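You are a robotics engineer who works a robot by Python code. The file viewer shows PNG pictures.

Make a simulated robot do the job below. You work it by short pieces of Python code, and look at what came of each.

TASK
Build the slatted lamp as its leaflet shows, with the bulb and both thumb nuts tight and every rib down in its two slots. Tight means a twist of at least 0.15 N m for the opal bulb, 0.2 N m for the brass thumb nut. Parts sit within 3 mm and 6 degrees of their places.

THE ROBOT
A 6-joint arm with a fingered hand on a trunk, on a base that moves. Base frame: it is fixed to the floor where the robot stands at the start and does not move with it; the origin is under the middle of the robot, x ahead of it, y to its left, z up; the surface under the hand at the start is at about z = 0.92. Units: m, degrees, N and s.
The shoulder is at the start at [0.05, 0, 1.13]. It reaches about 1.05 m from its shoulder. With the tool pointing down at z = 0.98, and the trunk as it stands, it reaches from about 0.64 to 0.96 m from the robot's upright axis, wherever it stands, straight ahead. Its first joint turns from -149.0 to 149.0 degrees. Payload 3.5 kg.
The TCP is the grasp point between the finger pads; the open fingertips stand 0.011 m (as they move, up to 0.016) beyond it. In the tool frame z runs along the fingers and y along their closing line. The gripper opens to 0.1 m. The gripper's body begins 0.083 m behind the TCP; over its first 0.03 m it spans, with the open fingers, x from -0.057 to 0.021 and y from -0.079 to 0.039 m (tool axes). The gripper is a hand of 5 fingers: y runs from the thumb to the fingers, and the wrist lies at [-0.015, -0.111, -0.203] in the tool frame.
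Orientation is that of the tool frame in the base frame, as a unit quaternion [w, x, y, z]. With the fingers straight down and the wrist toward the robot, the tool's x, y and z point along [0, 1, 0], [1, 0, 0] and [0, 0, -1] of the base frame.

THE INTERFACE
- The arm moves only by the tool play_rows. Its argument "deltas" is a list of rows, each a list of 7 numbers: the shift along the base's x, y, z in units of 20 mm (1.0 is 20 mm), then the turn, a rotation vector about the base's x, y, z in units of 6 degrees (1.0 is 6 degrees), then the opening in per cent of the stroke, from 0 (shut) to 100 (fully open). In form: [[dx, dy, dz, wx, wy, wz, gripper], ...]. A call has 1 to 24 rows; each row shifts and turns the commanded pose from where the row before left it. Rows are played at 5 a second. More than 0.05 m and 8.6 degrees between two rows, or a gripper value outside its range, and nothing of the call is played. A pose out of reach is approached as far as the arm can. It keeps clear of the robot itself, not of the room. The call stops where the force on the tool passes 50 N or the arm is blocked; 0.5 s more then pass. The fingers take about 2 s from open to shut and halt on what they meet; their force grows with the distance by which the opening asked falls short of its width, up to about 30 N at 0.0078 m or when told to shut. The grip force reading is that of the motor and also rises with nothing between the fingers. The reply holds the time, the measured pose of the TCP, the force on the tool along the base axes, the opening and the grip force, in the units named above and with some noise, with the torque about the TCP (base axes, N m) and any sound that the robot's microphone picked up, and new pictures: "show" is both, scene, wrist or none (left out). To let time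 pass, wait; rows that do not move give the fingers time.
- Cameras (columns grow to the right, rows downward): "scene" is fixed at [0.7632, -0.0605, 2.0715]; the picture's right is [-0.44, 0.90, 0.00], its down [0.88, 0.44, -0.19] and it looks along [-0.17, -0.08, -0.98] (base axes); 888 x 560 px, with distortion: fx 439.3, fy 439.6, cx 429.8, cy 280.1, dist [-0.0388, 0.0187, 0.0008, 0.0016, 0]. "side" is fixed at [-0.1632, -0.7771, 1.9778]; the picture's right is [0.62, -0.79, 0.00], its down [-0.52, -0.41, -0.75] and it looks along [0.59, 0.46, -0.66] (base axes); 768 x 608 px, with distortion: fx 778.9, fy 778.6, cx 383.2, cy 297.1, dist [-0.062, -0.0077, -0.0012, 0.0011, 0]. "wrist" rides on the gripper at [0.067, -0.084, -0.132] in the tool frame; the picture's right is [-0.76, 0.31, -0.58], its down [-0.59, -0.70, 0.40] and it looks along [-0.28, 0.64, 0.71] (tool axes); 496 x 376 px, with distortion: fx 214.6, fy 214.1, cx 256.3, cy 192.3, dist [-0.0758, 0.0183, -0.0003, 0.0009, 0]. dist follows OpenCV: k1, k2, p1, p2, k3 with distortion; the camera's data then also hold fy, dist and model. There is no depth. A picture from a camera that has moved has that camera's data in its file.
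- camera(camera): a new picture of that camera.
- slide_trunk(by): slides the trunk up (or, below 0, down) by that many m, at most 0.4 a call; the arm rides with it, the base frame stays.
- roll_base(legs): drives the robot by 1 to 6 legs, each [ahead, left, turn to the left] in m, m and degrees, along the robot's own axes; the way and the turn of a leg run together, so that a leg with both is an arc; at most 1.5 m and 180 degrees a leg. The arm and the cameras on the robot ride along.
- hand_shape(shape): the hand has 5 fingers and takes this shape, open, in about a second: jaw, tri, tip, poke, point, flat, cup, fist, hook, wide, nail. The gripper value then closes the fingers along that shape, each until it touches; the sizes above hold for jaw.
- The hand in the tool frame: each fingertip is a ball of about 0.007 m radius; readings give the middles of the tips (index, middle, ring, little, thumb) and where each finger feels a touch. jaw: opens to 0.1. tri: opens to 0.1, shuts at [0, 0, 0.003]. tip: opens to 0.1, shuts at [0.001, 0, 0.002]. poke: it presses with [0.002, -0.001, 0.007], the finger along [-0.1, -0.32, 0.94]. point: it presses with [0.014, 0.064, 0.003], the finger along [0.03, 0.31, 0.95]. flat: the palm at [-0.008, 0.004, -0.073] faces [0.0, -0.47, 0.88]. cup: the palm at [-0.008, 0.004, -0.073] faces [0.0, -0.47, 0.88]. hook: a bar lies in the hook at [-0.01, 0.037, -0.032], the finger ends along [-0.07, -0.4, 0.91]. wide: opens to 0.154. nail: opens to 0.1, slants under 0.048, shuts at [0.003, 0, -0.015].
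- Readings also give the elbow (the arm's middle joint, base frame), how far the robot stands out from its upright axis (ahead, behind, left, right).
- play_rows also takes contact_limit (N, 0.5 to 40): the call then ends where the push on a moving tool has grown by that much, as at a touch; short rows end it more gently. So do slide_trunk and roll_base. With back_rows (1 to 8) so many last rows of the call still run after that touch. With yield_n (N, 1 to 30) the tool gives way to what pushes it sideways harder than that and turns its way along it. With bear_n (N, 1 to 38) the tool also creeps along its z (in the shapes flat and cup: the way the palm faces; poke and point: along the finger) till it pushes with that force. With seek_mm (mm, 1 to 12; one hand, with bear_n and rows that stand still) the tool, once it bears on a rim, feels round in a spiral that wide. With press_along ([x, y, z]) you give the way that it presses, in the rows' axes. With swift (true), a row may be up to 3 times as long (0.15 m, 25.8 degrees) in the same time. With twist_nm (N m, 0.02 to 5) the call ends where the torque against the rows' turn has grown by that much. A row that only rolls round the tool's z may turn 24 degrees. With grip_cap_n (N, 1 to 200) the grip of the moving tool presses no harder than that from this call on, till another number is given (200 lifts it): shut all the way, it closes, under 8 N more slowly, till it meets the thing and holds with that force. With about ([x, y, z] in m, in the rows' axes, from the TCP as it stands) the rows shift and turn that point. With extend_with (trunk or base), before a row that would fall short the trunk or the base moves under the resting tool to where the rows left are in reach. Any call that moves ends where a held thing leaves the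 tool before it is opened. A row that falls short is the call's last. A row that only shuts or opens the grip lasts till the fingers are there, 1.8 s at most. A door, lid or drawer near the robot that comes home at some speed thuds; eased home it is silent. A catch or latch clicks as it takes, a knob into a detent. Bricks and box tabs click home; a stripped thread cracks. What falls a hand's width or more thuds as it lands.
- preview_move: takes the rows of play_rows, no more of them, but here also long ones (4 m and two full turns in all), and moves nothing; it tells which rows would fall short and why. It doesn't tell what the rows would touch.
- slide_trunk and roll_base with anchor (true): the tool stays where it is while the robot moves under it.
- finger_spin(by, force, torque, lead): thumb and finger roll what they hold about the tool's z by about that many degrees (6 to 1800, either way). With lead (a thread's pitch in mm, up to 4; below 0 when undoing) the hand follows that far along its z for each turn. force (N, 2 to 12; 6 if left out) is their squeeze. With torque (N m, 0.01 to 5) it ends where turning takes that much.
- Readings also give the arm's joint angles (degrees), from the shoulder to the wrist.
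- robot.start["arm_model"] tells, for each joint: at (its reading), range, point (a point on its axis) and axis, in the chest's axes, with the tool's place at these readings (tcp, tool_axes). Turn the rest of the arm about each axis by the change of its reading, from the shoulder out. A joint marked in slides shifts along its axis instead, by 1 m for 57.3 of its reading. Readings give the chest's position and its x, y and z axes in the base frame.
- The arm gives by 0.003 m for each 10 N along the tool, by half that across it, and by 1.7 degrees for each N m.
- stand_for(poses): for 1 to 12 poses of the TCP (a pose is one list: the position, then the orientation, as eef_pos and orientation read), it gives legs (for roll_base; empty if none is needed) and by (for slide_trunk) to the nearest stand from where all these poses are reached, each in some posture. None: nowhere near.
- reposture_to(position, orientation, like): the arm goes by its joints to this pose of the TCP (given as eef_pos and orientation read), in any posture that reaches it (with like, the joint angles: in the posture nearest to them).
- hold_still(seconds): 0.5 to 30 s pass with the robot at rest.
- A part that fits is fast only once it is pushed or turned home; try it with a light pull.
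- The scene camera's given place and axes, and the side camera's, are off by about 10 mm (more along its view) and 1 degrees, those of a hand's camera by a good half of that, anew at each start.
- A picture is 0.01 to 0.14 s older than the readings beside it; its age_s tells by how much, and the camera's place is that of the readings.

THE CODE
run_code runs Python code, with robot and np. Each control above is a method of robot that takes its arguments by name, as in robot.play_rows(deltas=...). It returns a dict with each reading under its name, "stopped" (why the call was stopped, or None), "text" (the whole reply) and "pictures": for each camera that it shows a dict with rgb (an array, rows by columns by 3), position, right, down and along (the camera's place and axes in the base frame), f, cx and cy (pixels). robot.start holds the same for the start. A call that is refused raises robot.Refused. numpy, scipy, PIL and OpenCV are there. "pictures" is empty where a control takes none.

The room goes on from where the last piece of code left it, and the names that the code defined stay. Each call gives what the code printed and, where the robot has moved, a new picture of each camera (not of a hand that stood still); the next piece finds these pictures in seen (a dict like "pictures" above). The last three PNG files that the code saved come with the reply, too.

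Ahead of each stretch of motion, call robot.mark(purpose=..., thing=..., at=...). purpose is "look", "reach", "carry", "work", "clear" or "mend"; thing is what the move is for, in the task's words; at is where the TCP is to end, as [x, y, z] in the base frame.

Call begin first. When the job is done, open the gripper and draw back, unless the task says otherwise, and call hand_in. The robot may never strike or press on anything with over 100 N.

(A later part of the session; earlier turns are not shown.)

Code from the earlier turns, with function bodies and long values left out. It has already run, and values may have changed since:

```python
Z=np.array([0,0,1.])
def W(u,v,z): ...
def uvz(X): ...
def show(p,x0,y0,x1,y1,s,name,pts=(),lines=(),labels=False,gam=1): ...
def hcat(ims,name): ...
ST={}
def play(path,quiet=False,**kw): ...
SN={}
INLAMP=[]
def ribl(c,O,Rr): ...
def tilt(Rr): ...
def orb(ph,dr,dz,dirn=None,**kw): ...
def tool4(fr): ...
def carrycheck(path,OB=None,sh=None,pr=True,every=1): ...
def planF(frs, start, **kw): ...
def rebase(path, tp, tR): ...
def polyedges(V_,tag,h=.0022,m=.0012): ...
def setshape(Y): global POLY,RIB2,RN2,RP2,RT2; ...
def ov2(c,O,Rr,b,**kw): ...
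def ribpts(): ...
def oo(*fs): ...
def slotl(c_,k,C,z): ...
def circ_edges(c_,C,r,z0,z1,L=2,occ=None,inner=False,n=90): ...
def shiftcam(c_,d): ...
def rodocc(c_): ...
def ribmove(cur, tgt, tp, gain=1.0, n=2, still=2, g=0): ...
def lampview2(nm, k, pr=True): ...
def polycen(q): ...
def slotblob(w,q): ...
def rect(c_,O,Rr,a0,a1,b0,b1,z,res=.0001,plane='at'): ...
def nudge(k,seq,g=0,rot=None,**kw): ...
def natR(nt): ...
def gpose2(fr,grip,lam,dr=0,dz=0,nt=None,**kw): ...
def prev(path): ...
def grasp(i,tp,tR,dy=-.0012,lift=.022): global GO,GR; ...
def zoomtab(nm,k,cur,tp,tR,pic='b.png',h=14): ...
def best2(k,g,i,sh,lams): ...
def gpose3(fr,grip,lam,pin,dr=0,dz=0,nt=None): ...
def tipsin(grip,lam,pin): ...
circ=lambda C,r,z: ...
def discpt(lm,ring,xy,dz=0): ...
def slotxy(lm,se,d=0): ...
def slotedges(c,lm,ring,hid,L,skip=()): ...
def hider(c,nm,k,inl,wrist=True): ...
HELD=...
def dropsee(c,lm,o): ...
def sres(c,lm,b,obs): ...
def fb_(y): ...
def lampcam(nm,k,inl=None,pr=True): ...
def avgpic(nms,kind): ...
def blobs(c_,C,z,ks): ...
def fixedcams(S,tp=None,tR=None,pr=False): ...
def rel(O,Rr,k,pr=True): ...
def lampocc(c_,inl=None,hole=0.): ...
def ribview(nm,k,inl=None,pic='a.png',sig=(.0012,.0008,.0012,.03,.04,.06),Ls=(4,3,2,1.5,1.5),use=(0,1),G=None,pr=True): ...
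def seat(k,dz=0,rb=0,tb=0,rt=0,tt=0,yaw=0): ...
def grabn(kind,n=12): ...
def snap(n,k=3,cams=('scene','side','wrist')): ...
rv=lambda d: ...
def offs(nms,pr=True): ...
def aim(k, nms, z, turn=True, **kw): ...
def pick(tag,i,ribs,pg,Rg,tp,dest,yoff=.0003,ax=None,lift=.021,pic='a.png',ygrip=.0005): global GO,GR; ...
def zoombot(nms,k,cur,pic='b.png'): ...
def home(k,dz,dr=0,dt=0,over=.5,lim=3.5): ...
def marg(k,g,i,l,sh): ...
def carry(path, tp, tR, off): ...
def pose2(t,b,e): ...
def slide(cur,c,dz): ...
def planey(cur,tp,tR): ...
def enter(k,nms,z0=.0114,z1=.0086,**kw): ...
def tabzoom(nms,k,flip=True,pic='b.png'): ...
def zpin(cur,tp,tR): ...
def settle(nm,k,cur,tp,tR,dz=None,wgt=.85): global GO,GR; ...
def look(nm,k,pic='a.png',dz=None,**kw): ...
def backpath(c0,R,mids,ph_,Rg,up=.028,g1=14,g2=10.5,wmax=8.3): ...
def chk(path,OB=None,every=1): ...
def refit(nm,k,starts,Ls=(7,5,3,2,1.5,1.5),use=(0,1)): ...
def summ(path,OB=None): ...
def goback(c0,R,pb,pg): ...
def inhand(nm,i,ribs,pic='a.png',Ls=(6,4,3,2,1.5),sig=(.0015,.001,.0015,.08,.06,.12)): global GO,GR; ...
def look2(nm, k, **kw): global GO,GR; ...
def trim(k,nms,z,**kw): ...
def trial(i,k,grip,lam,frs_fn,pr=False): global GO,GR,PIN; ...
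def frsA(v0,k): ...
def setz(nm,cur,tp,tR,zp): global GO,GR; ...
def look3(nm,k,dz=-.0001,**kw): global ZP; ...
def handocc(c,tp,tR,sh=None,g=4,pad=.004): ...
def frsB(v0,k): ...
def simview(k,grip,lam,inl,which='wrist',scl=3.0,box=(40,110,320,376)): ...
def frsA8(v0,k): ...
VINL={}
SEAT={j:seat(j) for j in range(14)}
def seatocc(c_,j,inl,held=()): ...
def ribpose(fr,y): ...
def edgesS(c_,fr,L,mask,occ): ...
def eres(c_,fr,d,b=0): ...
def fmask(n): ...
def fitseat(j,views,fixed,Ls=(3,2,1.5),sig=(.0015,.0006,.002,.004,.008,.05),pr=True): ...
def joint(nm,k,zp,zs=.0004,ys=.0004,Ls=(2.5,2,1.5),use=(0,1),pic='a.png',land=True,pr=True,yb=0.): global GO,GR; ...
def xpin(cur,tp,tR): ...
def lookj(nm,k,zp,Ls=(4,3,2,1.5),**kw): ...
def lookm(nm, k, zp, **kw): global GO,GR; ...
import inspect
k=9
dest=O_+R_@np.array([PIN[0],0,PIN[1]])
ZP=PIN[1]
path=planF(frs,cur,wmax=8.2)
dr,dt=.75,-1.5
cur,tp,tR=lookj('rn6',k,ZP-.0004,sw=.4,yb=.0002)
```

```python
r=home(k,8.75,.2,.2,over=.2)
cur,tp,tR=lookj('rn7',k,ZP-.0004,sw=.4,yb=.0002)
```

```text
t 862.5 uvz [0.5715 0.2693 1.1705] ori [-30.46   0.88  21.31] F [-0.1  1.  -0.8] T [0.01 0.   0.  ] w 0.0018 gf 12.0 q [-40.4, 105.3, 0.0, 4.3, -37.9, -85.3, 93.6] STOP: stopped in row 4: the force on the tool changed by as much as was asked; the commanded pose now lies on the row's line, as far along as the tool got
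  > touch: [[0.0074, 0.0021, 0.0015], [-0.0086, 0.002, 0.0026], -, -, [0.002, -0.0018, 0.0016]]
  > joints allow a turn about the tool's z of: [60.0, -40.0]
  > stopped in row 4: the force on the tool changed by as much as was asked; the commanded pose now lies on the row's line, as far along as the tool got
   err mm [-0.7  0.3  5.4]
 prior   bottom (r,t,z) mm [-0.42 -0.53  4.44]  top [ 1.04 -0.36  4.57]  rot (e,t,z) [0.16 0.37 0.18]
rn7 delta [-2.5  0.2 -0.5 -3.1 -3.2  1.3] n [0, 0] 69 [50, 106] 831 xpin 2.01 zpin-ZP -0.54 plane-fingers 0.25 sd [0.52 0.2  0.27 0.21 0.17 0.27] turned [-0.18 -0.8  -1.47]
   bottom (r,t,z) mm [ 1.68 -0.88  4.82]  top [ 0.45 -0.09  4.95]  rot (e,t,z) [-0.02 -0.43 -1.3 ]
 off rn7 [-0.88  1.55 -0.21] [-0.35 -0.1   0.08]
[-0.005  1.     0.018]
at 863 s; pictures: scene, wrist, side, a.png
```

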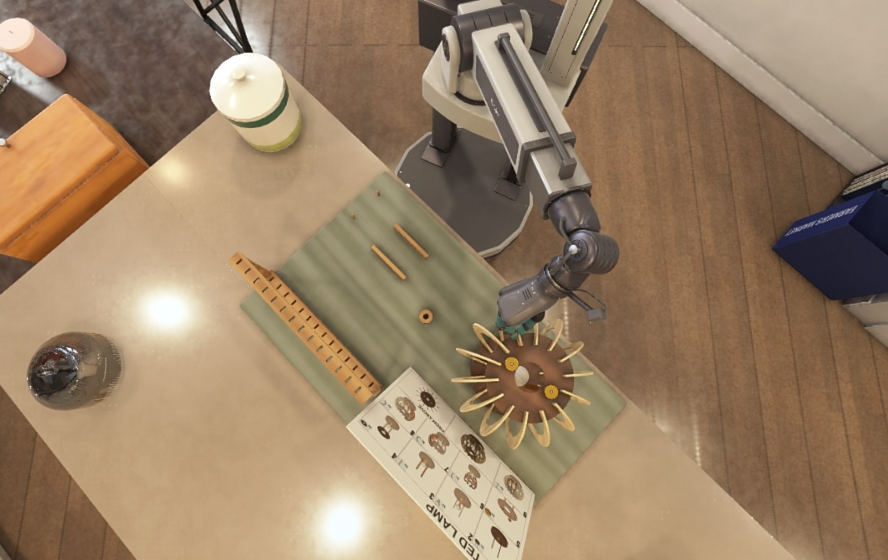

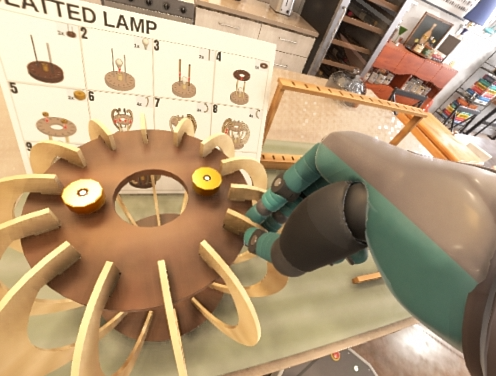

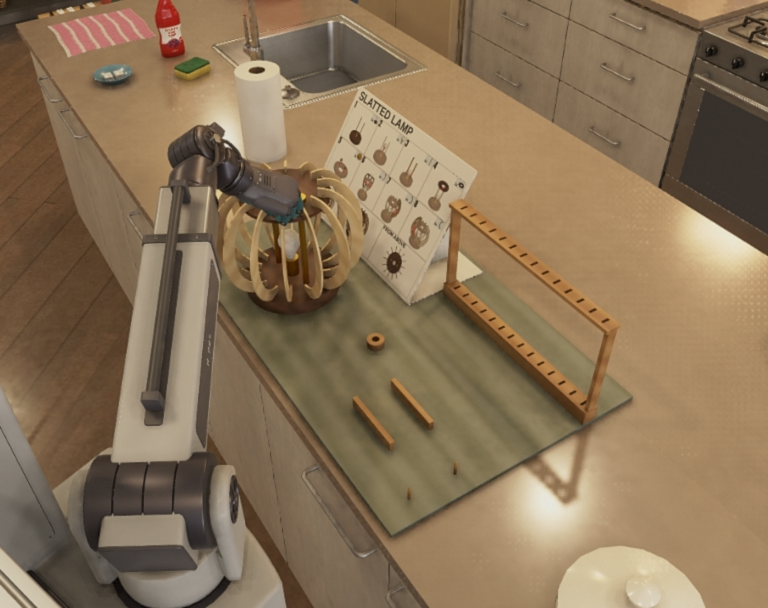

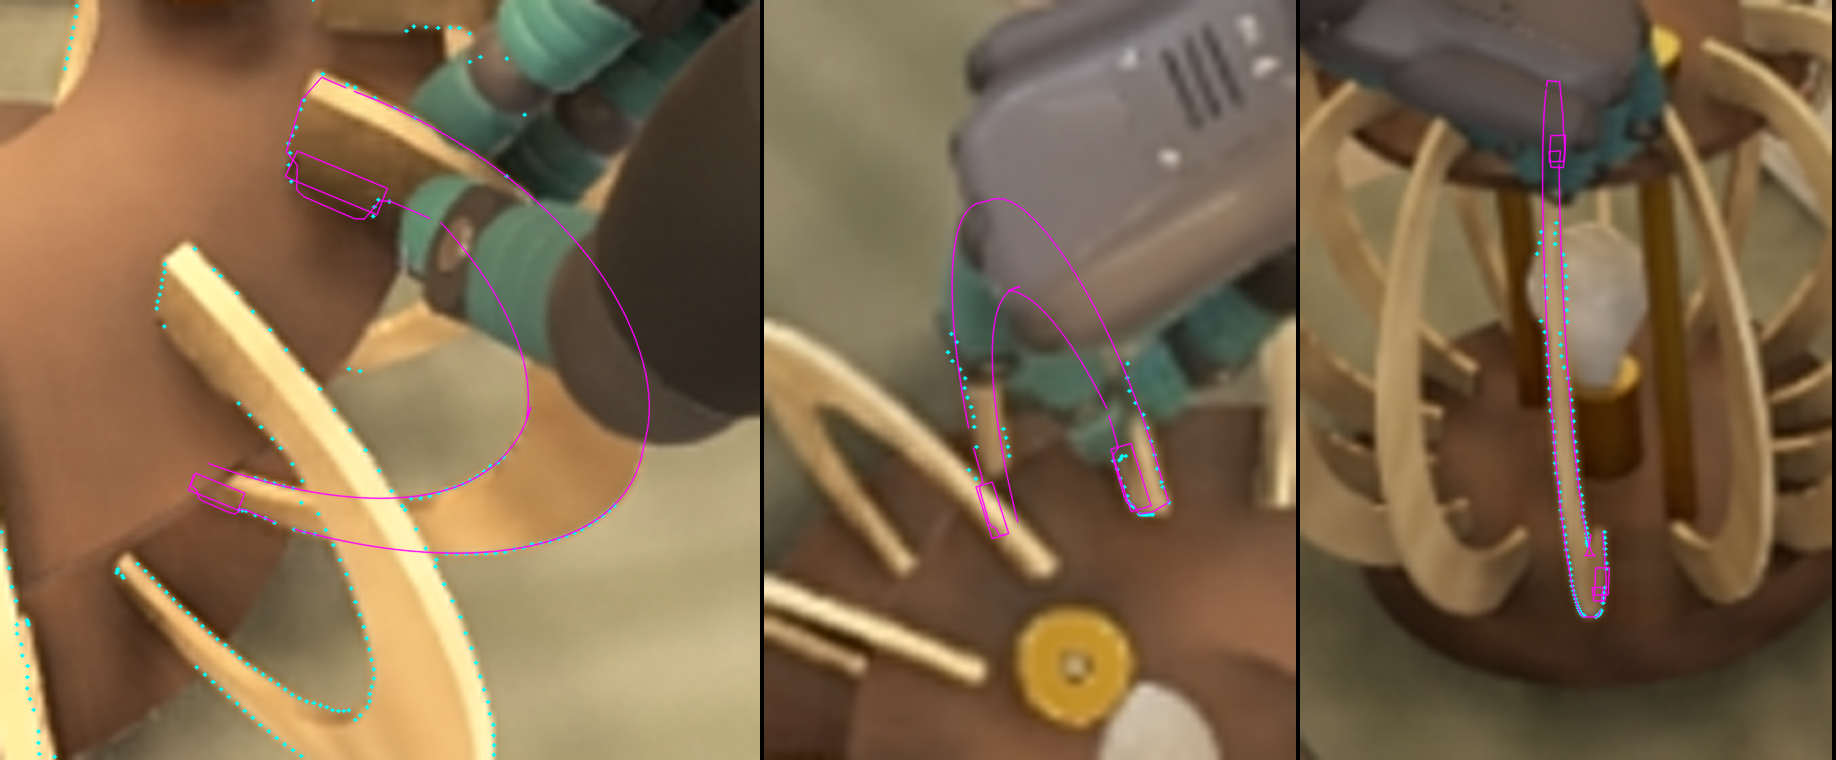

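```python
c0,R=ST['cp'].copy(),ST['cR'].copy()
print(uvz(c0),uvz(tp))
chk([(tp,tR,1),(tp-Z*.005,tR,1)])
print(r['text'])
w=SN['rn7']['wrist']; w6=SN['rn6']['wrist']
show(w6,200,170,320,300,7,'x1.png'); show(w,200,170,320,300,7,'x2.png'); 
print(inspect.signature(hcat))
```

```text
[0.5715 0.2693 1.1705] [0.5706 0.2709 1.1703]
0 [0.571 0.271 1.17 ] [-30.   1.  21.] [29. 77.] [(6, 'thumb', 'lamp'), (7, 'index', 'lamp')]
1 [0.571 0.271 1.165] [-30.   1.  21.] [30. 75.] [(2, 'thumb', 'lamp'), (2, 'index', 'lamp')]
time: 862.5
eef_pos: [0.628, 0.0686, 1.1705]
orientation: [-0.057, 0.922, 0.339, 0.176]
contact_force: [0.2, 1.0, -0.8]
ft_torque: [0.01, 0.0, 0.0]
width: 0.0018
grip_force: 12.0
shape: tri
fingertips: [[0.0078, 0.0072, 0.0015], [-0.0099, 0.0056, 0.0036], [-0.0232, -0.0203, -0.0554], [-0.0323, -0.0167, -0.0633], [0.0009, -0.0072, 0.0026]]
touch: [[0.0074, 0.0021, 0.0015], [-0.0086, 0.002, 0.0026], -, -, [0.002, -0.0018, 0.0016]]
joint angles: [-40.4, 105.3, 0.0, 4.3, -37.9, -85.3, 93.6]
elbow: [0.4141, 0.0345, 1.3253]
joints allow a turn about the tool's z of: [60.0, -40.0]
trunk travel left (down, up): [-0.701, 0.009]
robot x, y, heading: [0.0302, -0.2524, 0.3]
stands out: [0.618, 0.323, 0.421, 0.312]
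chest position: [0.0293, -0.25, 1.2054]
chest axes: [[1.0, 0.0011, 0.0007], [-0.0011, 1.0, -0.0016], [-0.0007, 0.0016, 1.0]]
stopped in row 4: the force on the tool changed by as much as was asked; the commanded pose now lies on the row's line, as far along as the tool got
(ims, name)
at 863 s; pictures: x1.png, x2.png
```

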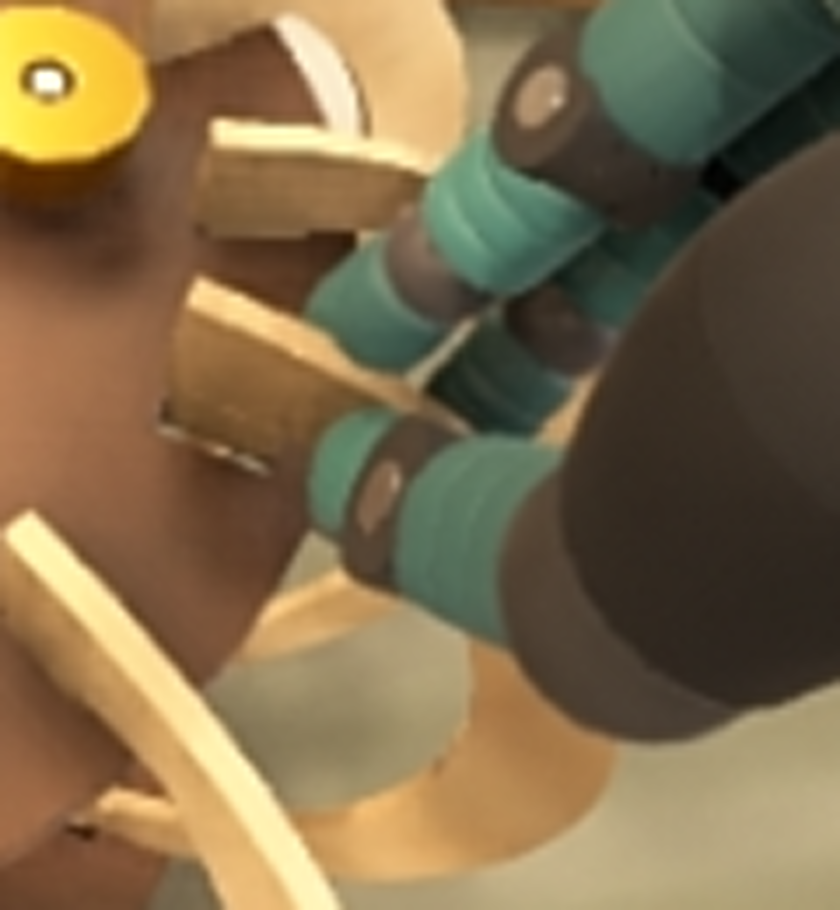

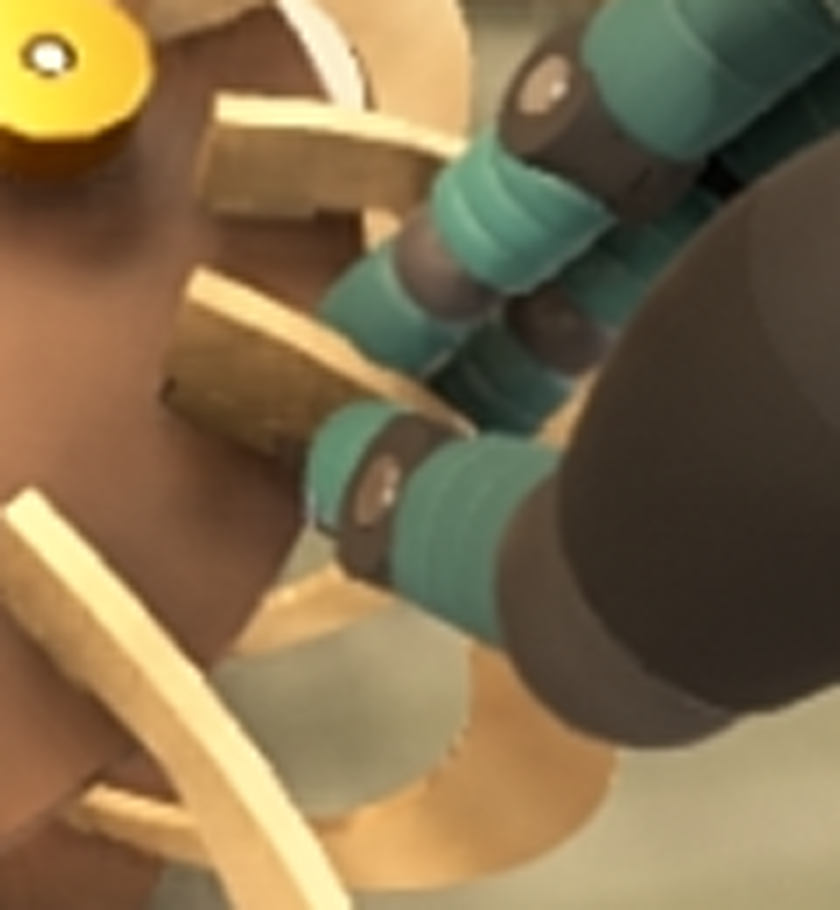

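```python
r=home(k,4.9,-.2,.3,over=.2)
cur,tp,tR=lookj('rn8',k,ZP-.0004,sw=.4,yb=.0002)
```

```text
t 864.2 uvz [0.5716 0.2684 1.1659] ori [-30.46   0.88  21.31] F [0.5 2.6 0.2] T [0.03 0.02 0.  ] w 0.002 gf 11.6 q [-40.4, 104.9, 0.0, 4.3, -37.9, -84.9, 93.8]  
  > mean force: [-0.02, 1.39, 0.37]
  > touch: [[0.0093, 0.0014, 0.0016], [-0.0094, 0.0009, 0.0033], -, -, [0.0, -0.0033, 0.0035]]
  > joints allow a turn about the tool's z of: [60.0, -40.0]
   err mm [-0.3 -0.9  0.5]
 prior   bottom (r,t,z) mm [ 1.37 -0.73  0.64]  top [0.71 0.85 0.77]  rot (e,t,z) [-0.26 -0.27 -1.21]
rn8 delta [-1.3  0.7 -0.9 -2.8 -3.5 -0.6] n [0, 0] 65 [46, 104] 833 xpin 1.71 zpin-ZP -0.75 plane-fingers 0.43 sd [0.56 0.2  0.28 0.18 0.19 0.28] turned [ 0.2  -0.1   0.51]
   bottom (r,t,z) mm [ 1.56 -0.96  0.87]  top [ 0.54 -0.06  1.01]  rot (e,t,z) [-0.06 -0.37 -0.7 ]
 off rn8 [-0.8   1.47  0.72] [-0.33 -0.11  0.06]
[0.005 1.    0.023]
at 864 s; pictures: scene, wrist, side, a.png
```

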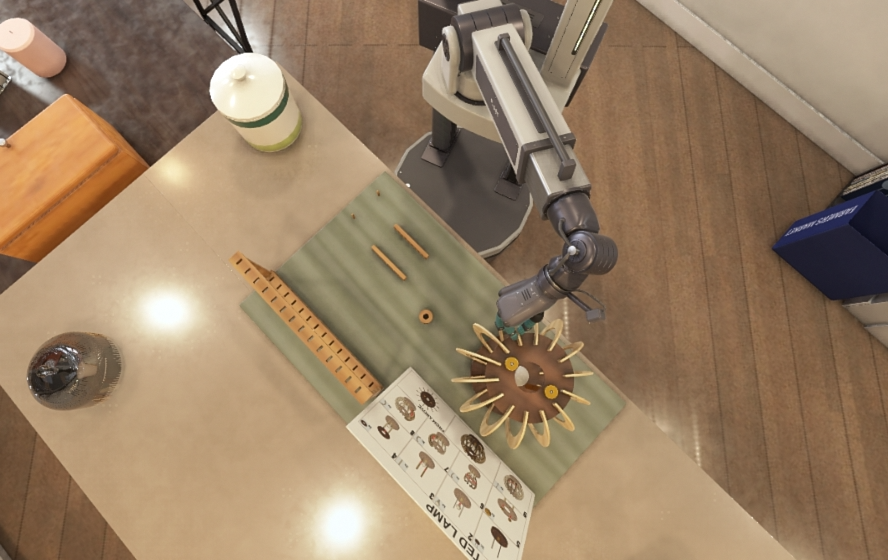

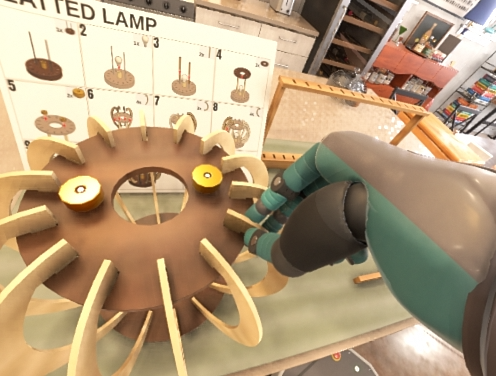

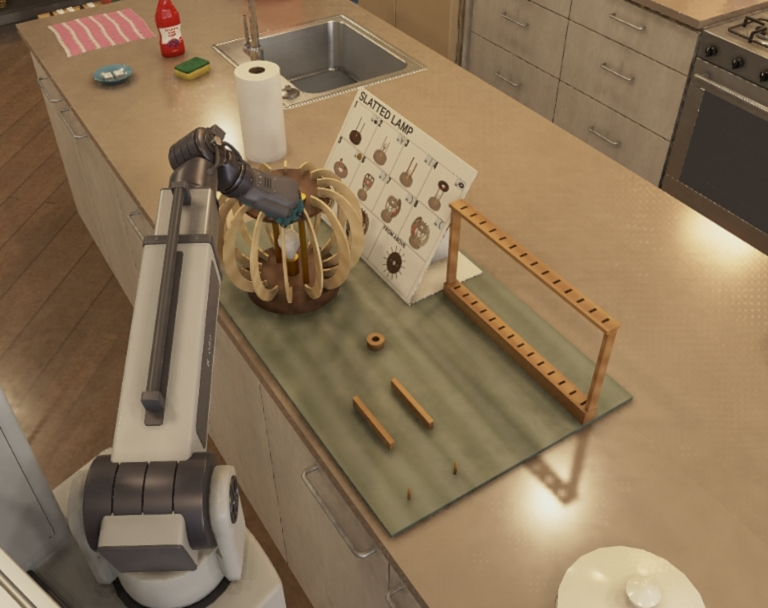

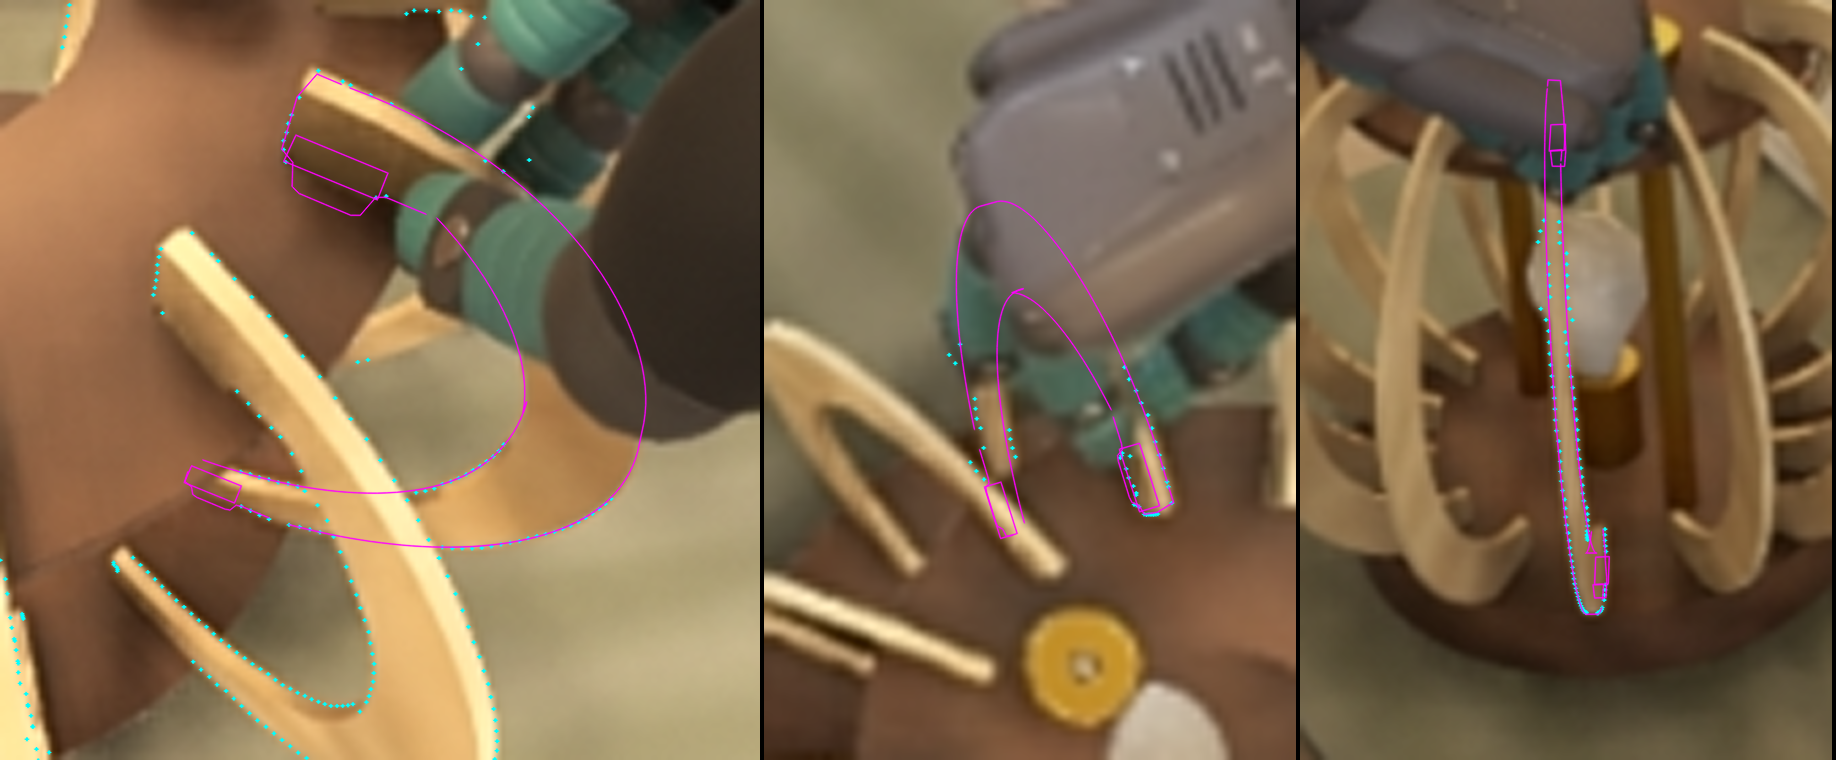

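```python
INLAMP.append(9); SEAT[9]=HELD['rn8'][0]
c0,R=ST['cp'].copy(),ST['cR'].copy()
p1=c0-R[:,2]*.028
pe=W(.515,.225,1.275)
print(uvz(p1),uvz(pe))
pf=[(p1,R,14),(p1+(pe-p1)*.25+Z*.006,R,25),(p1+(pe-p1)*.55+Z*.006,R,50),(p1+(pe-p1)*.85,R,80),(pe,R,100)]
chk([(c0,R,14),(c0+(p1-c0)*.4,R,14)]+pf)
```

```text
[0.5663 0.2608 1.1915] [0.515 0.225 1.275]
0 [0.572 0.269 1.165] [-30.   1.  21.] [30. 74.] [(3, 'thumb', 'lamp'), (3, 'index', 'lamp')]
1 [0.57  0.266 1.176] [-30.   1.  21.] [29. 73.] [(5, 'index', 'lampribs'), (6, 'thumb', 'lampribs')]
2 [0.566 0.261 1.191] [-30.   1.  21.] [28. 72.] [(17, 'index', 'lampribs'), (17, 'thumb', 'lampribs')]
3 [0.553 0.252 1.218] [-30.   1.  21.] [25. 67.] [(45, 'index', 'lampribs'), (49, 'thumb', 'lampribs')]
4 [0.538 0.241 1.243] [-30.   1.  21.] [22. 61.] [(76, 'index', 'lampribs'), (78, 'thumb', 'lampribs')]
5 [0.523 0.23  1.262] [-30.   1.  21.] [19. 54.] [(102, 'index', 'lampribs'), (106, 'thumb', 'lampribs')]
6 [0.515 0.225 1.275] [-30.   1.  21.] [18. 53.] [(118, 'index', 'lampribs'), (124, 'thumb', 'lampribs')]
at 864 s; pictures: none, as the robot has not moved
```

```python
robot.mark(purpose='clear',thing='rib',at=[float(x) for x in pe])
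r=play([(c0,R,14),(c0+(p1-c0)*.4,R,14)]+pf+[(pe,R,100)])
snap('fin',k=6)
print(r['text'])
S=SN['fin']
show(S['scene'],440,295,600,460,6,'a.png'); show(S['side'],200,150,380,325,5.5,'b.png')
```

```text
t 867.4 uvz [0.5145 0.2231 1.2764] ori [-30.46   0.88  21.31] F [0.3 0.  0.8] T [ 0.01  0.01 -0.03] w 0.0636 gf 0.1 q [-43.5, 118.2, 0.0, 3.1, -39.2, -97.2, 87.8]  
  > joints allow a turn about the tool's z of: [30.0, -20.0]
   err mm [-0.5 -1.9  1.4]
time: 867.4
eef_pos: [0.5591, 0.0434, 1.2764]
orientation: [-0.057, 0.922, 0.339, 0.176]
contact_force: [0.3, -0.1, 0.8]
ft_torque: [0.01, 0.01, -0.03]
width: 0.0636
grip_force: 0.1
shape: tri
fingertips: [[0.0093, 0.0389, 0.0044], [-0.0081, 0.0388, 0.0035], [-0.0238, -0.0173, -0.041], [-0.034, -0.0154, -0.0485], [0.0003, -0.0391, 0.0031]]
joint angles: [-43.5, 118.2, 0.0, 3.1, -39.2, -97.2, 87.8]
elbow: [0.3548, 0.0106, 1.4114]
joints allow a turn about the tool's z of: [30.0, -20.0]
trunk travel left (down, up): [-0.701, 0.009]
robot x, y, heading: [0.0302, -0.2524, 0.3]
stands out: [0.573, 0.323, 0.397, 0.312]
chest position: [0.029, -0.2504, 1.2055]
chest axes: [[1.0, 0.001, 0.001], [-0.001, 1.0, -0.0013], [-0.001, 0.0013, 1.0]]
at 868 s; pictures: scene, wrist, side, a.png, b.png
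```

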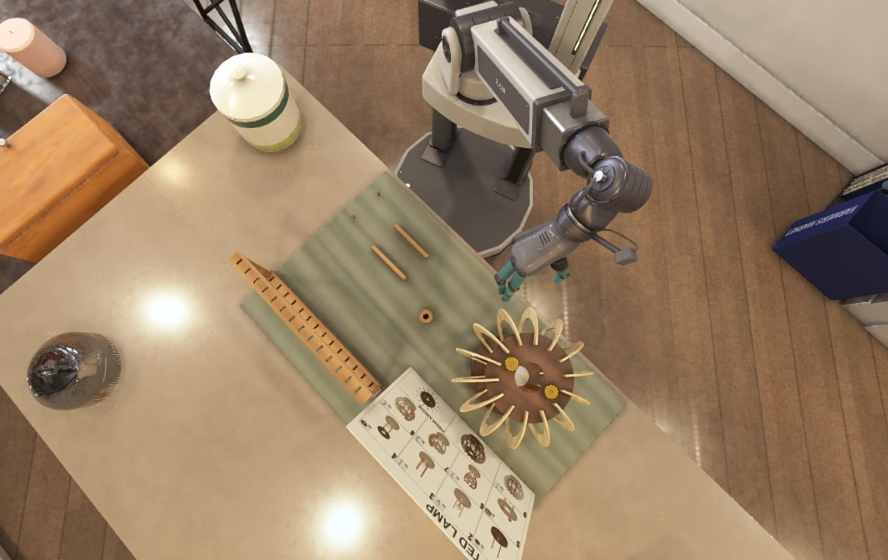

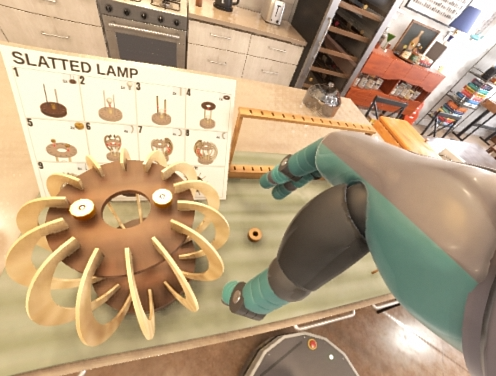

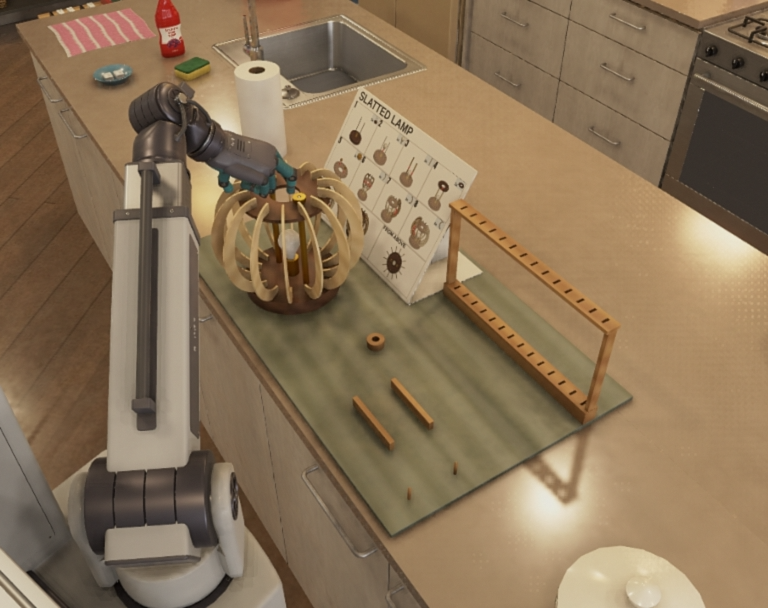

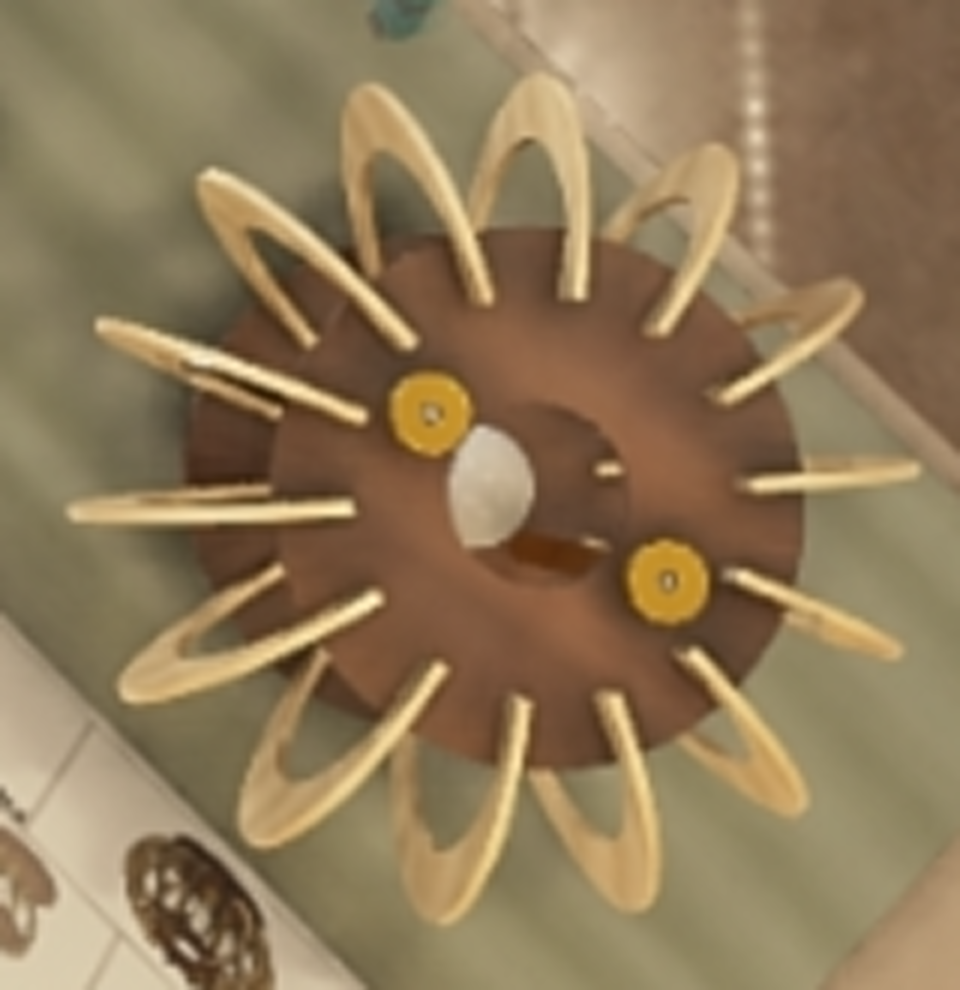

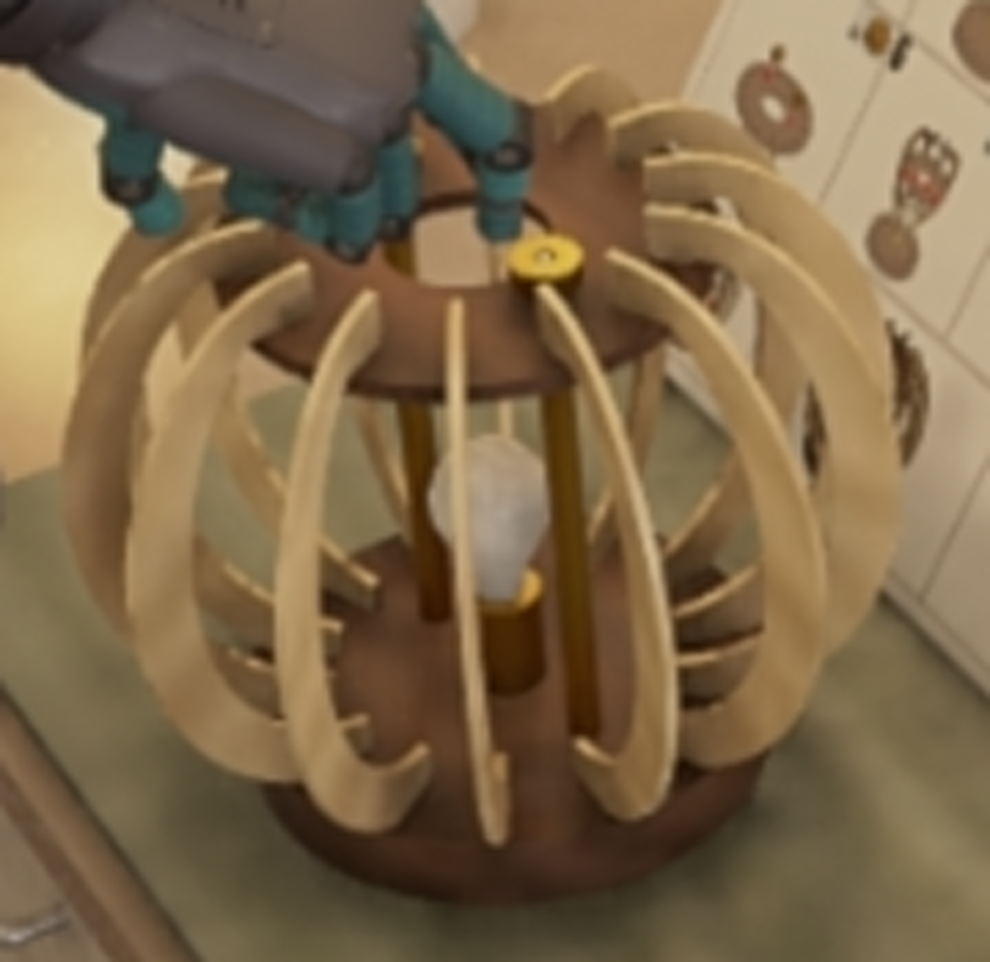

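```python
c=lampcam('fin',None,INLAMP,True); VINL['fin']=list(INLAMP); HELD['fin']=[]
for n in ('rn4','rn5','rn6','rn7','rn8'): VINL[n]=[j for j in INLAMP if j!=9]
views=['fin','rn4','rn6','rn8']
for j in range(14):
    fitseat(j,views,[('fin',list(INLAMP))])
w=SN['fin']['wrist']
L=[]
for j in range(14): L+=ribl(c,*seat(j))
show(w,0,135,245,355,6,'a.png',lines=L); show(w,0,135,245,355,6,'b.png')
cs=fixedcams(SN['fin']); L=[]
for j in range(14): L+=ribl(cs[1],*seat(j))
show(SN['fin']['side'],200,150,380,325,7,'c.png',lines=L)
```

```text
numpy/_core/fromnumeric.py:3860: RuntimeWarning: Mean of empty slice.
  return _methods._mean(a, axis=axis, dtype=dtype,
numpy/_core/_methods.py:144: RuntimeWarning: invalid value encountered in scalar divide
  ret = ret.dtype.type(ret / rcount)
fin delta [-0.1  0.4 -0.5 -0.1  1.5 -0.3] sd [1.11 1.11 1.09 3.33 3.42 3.76] n [0, 0] med nan
0 n 514 sdz 0.39 med 0.14   bottom (r,t,z) mm [-0.19  0.43 -0.25]  top [ 0.98  0.05 -0.11]  rot (e,t,z) [-0.07  0.23 -0.94]
1 n 433 sdz 0.23 med 0.12   bottom (r,t,z) mm [ 0.41 -0.11 -0.17]  top [ 0.77 -0.5  -0.03]  rot (e,t,z) [-0.1   0.07 -0.37]
2 n 354 sdz 0.21 med 0.17   bottom (r,t,z) mm [ 0.52  0.8  -0.36]  top [ 0.93 -0.42 -0.22]  rot (e,t,z) [0.16 0.19 1.25]
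3 n 310 sdz 0.23 med 0.15   bottom (r,t,z) mm [ 0.83 -0.84 -0.47]  top [ 1.19 -0.99 -0.33]  rot (e,t,z) [-0.11  0.26  1.47]
4 n 386 sdz 0.22 med 0.12   bottom (r,t,z) mm [ 1.3   0.05 -0.09]  top [ 0.92 -0.53  0.05]  rot (e,t,z) [0.09 0.09 0.28]
5 n 503 sdz 0.24 med 0.13   bottom (r,t,z) mm [ 1.92 -0.48 -0.58]  top [ 0.93 -0.8  -0.44]  rot (e,t,z) [ 0.11 -0.08 -0.14]
6 n 557 sdz 0.27 med 0.13   bottom (r,t,z) mm [ 1.35 -0.8   0.18]  top [ 1.03 -0.85  0.32]  rot (e,t,z) [ 0.13  0.09 -0.16]
7 n 656 sdz 0.24 med 0.18   bottom (r,t,z) mm [ 1.18 -0.29 -0.29]  top [ 0.73 -0.5  -0.15]  rot (e,t,z) [ 0.24 -0.01  0.08]
8 n 869 sdz 0.15 med 0.14   bottom (r,t,z) mm [ 1.4  -0.43 -0.26]  top [ 0.56 -0.11 -0.12]  rot (e,t,z) [ 0.12 -0.22  1.41]
9 n 428 sdz 0.27 med 0.17   bottom (r,t,z) mm [ 0.95 -1.57  0.19]  top [ 0.98 -0.18  0.33]  rot (e,t,z) [-0.2  -0.06  0.24]
10 n 511 sdz 0.21 med 0.21   bottom (r,t,z) mm [ 1.43 -0.65  0.35]  top [0.69 0.12 0.49]  rot (e,t,z) [-0.07 -0.37 -0.06]
11 n 491 sdz 0.19 med 0.21   bottom (r,t,z) mm [ 1.4  -0.99  0.04]  top [ 0.95 -0.06  0.17]  rot (e,t,z) [-0.2  -0.34 -0.28]
12 n 459 sdz 0.19 med 0.20   bottom (r,t,z) mm [0.21 0.34 0.45]  top [0.71 0.28 0.59]  rot (e,t,z) [-0.   -0.07  0.57]
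13 n 437 sdz 0.22 med 0.15   bottom (r,t,z) mm [-0.38  0.21  0.6 ]  top [1.02 0.05 0.74]  rot (e,t,z) [-0.07  0.23 -0.51]
at 868 s; pictures: a.png, b.png, c.png
```

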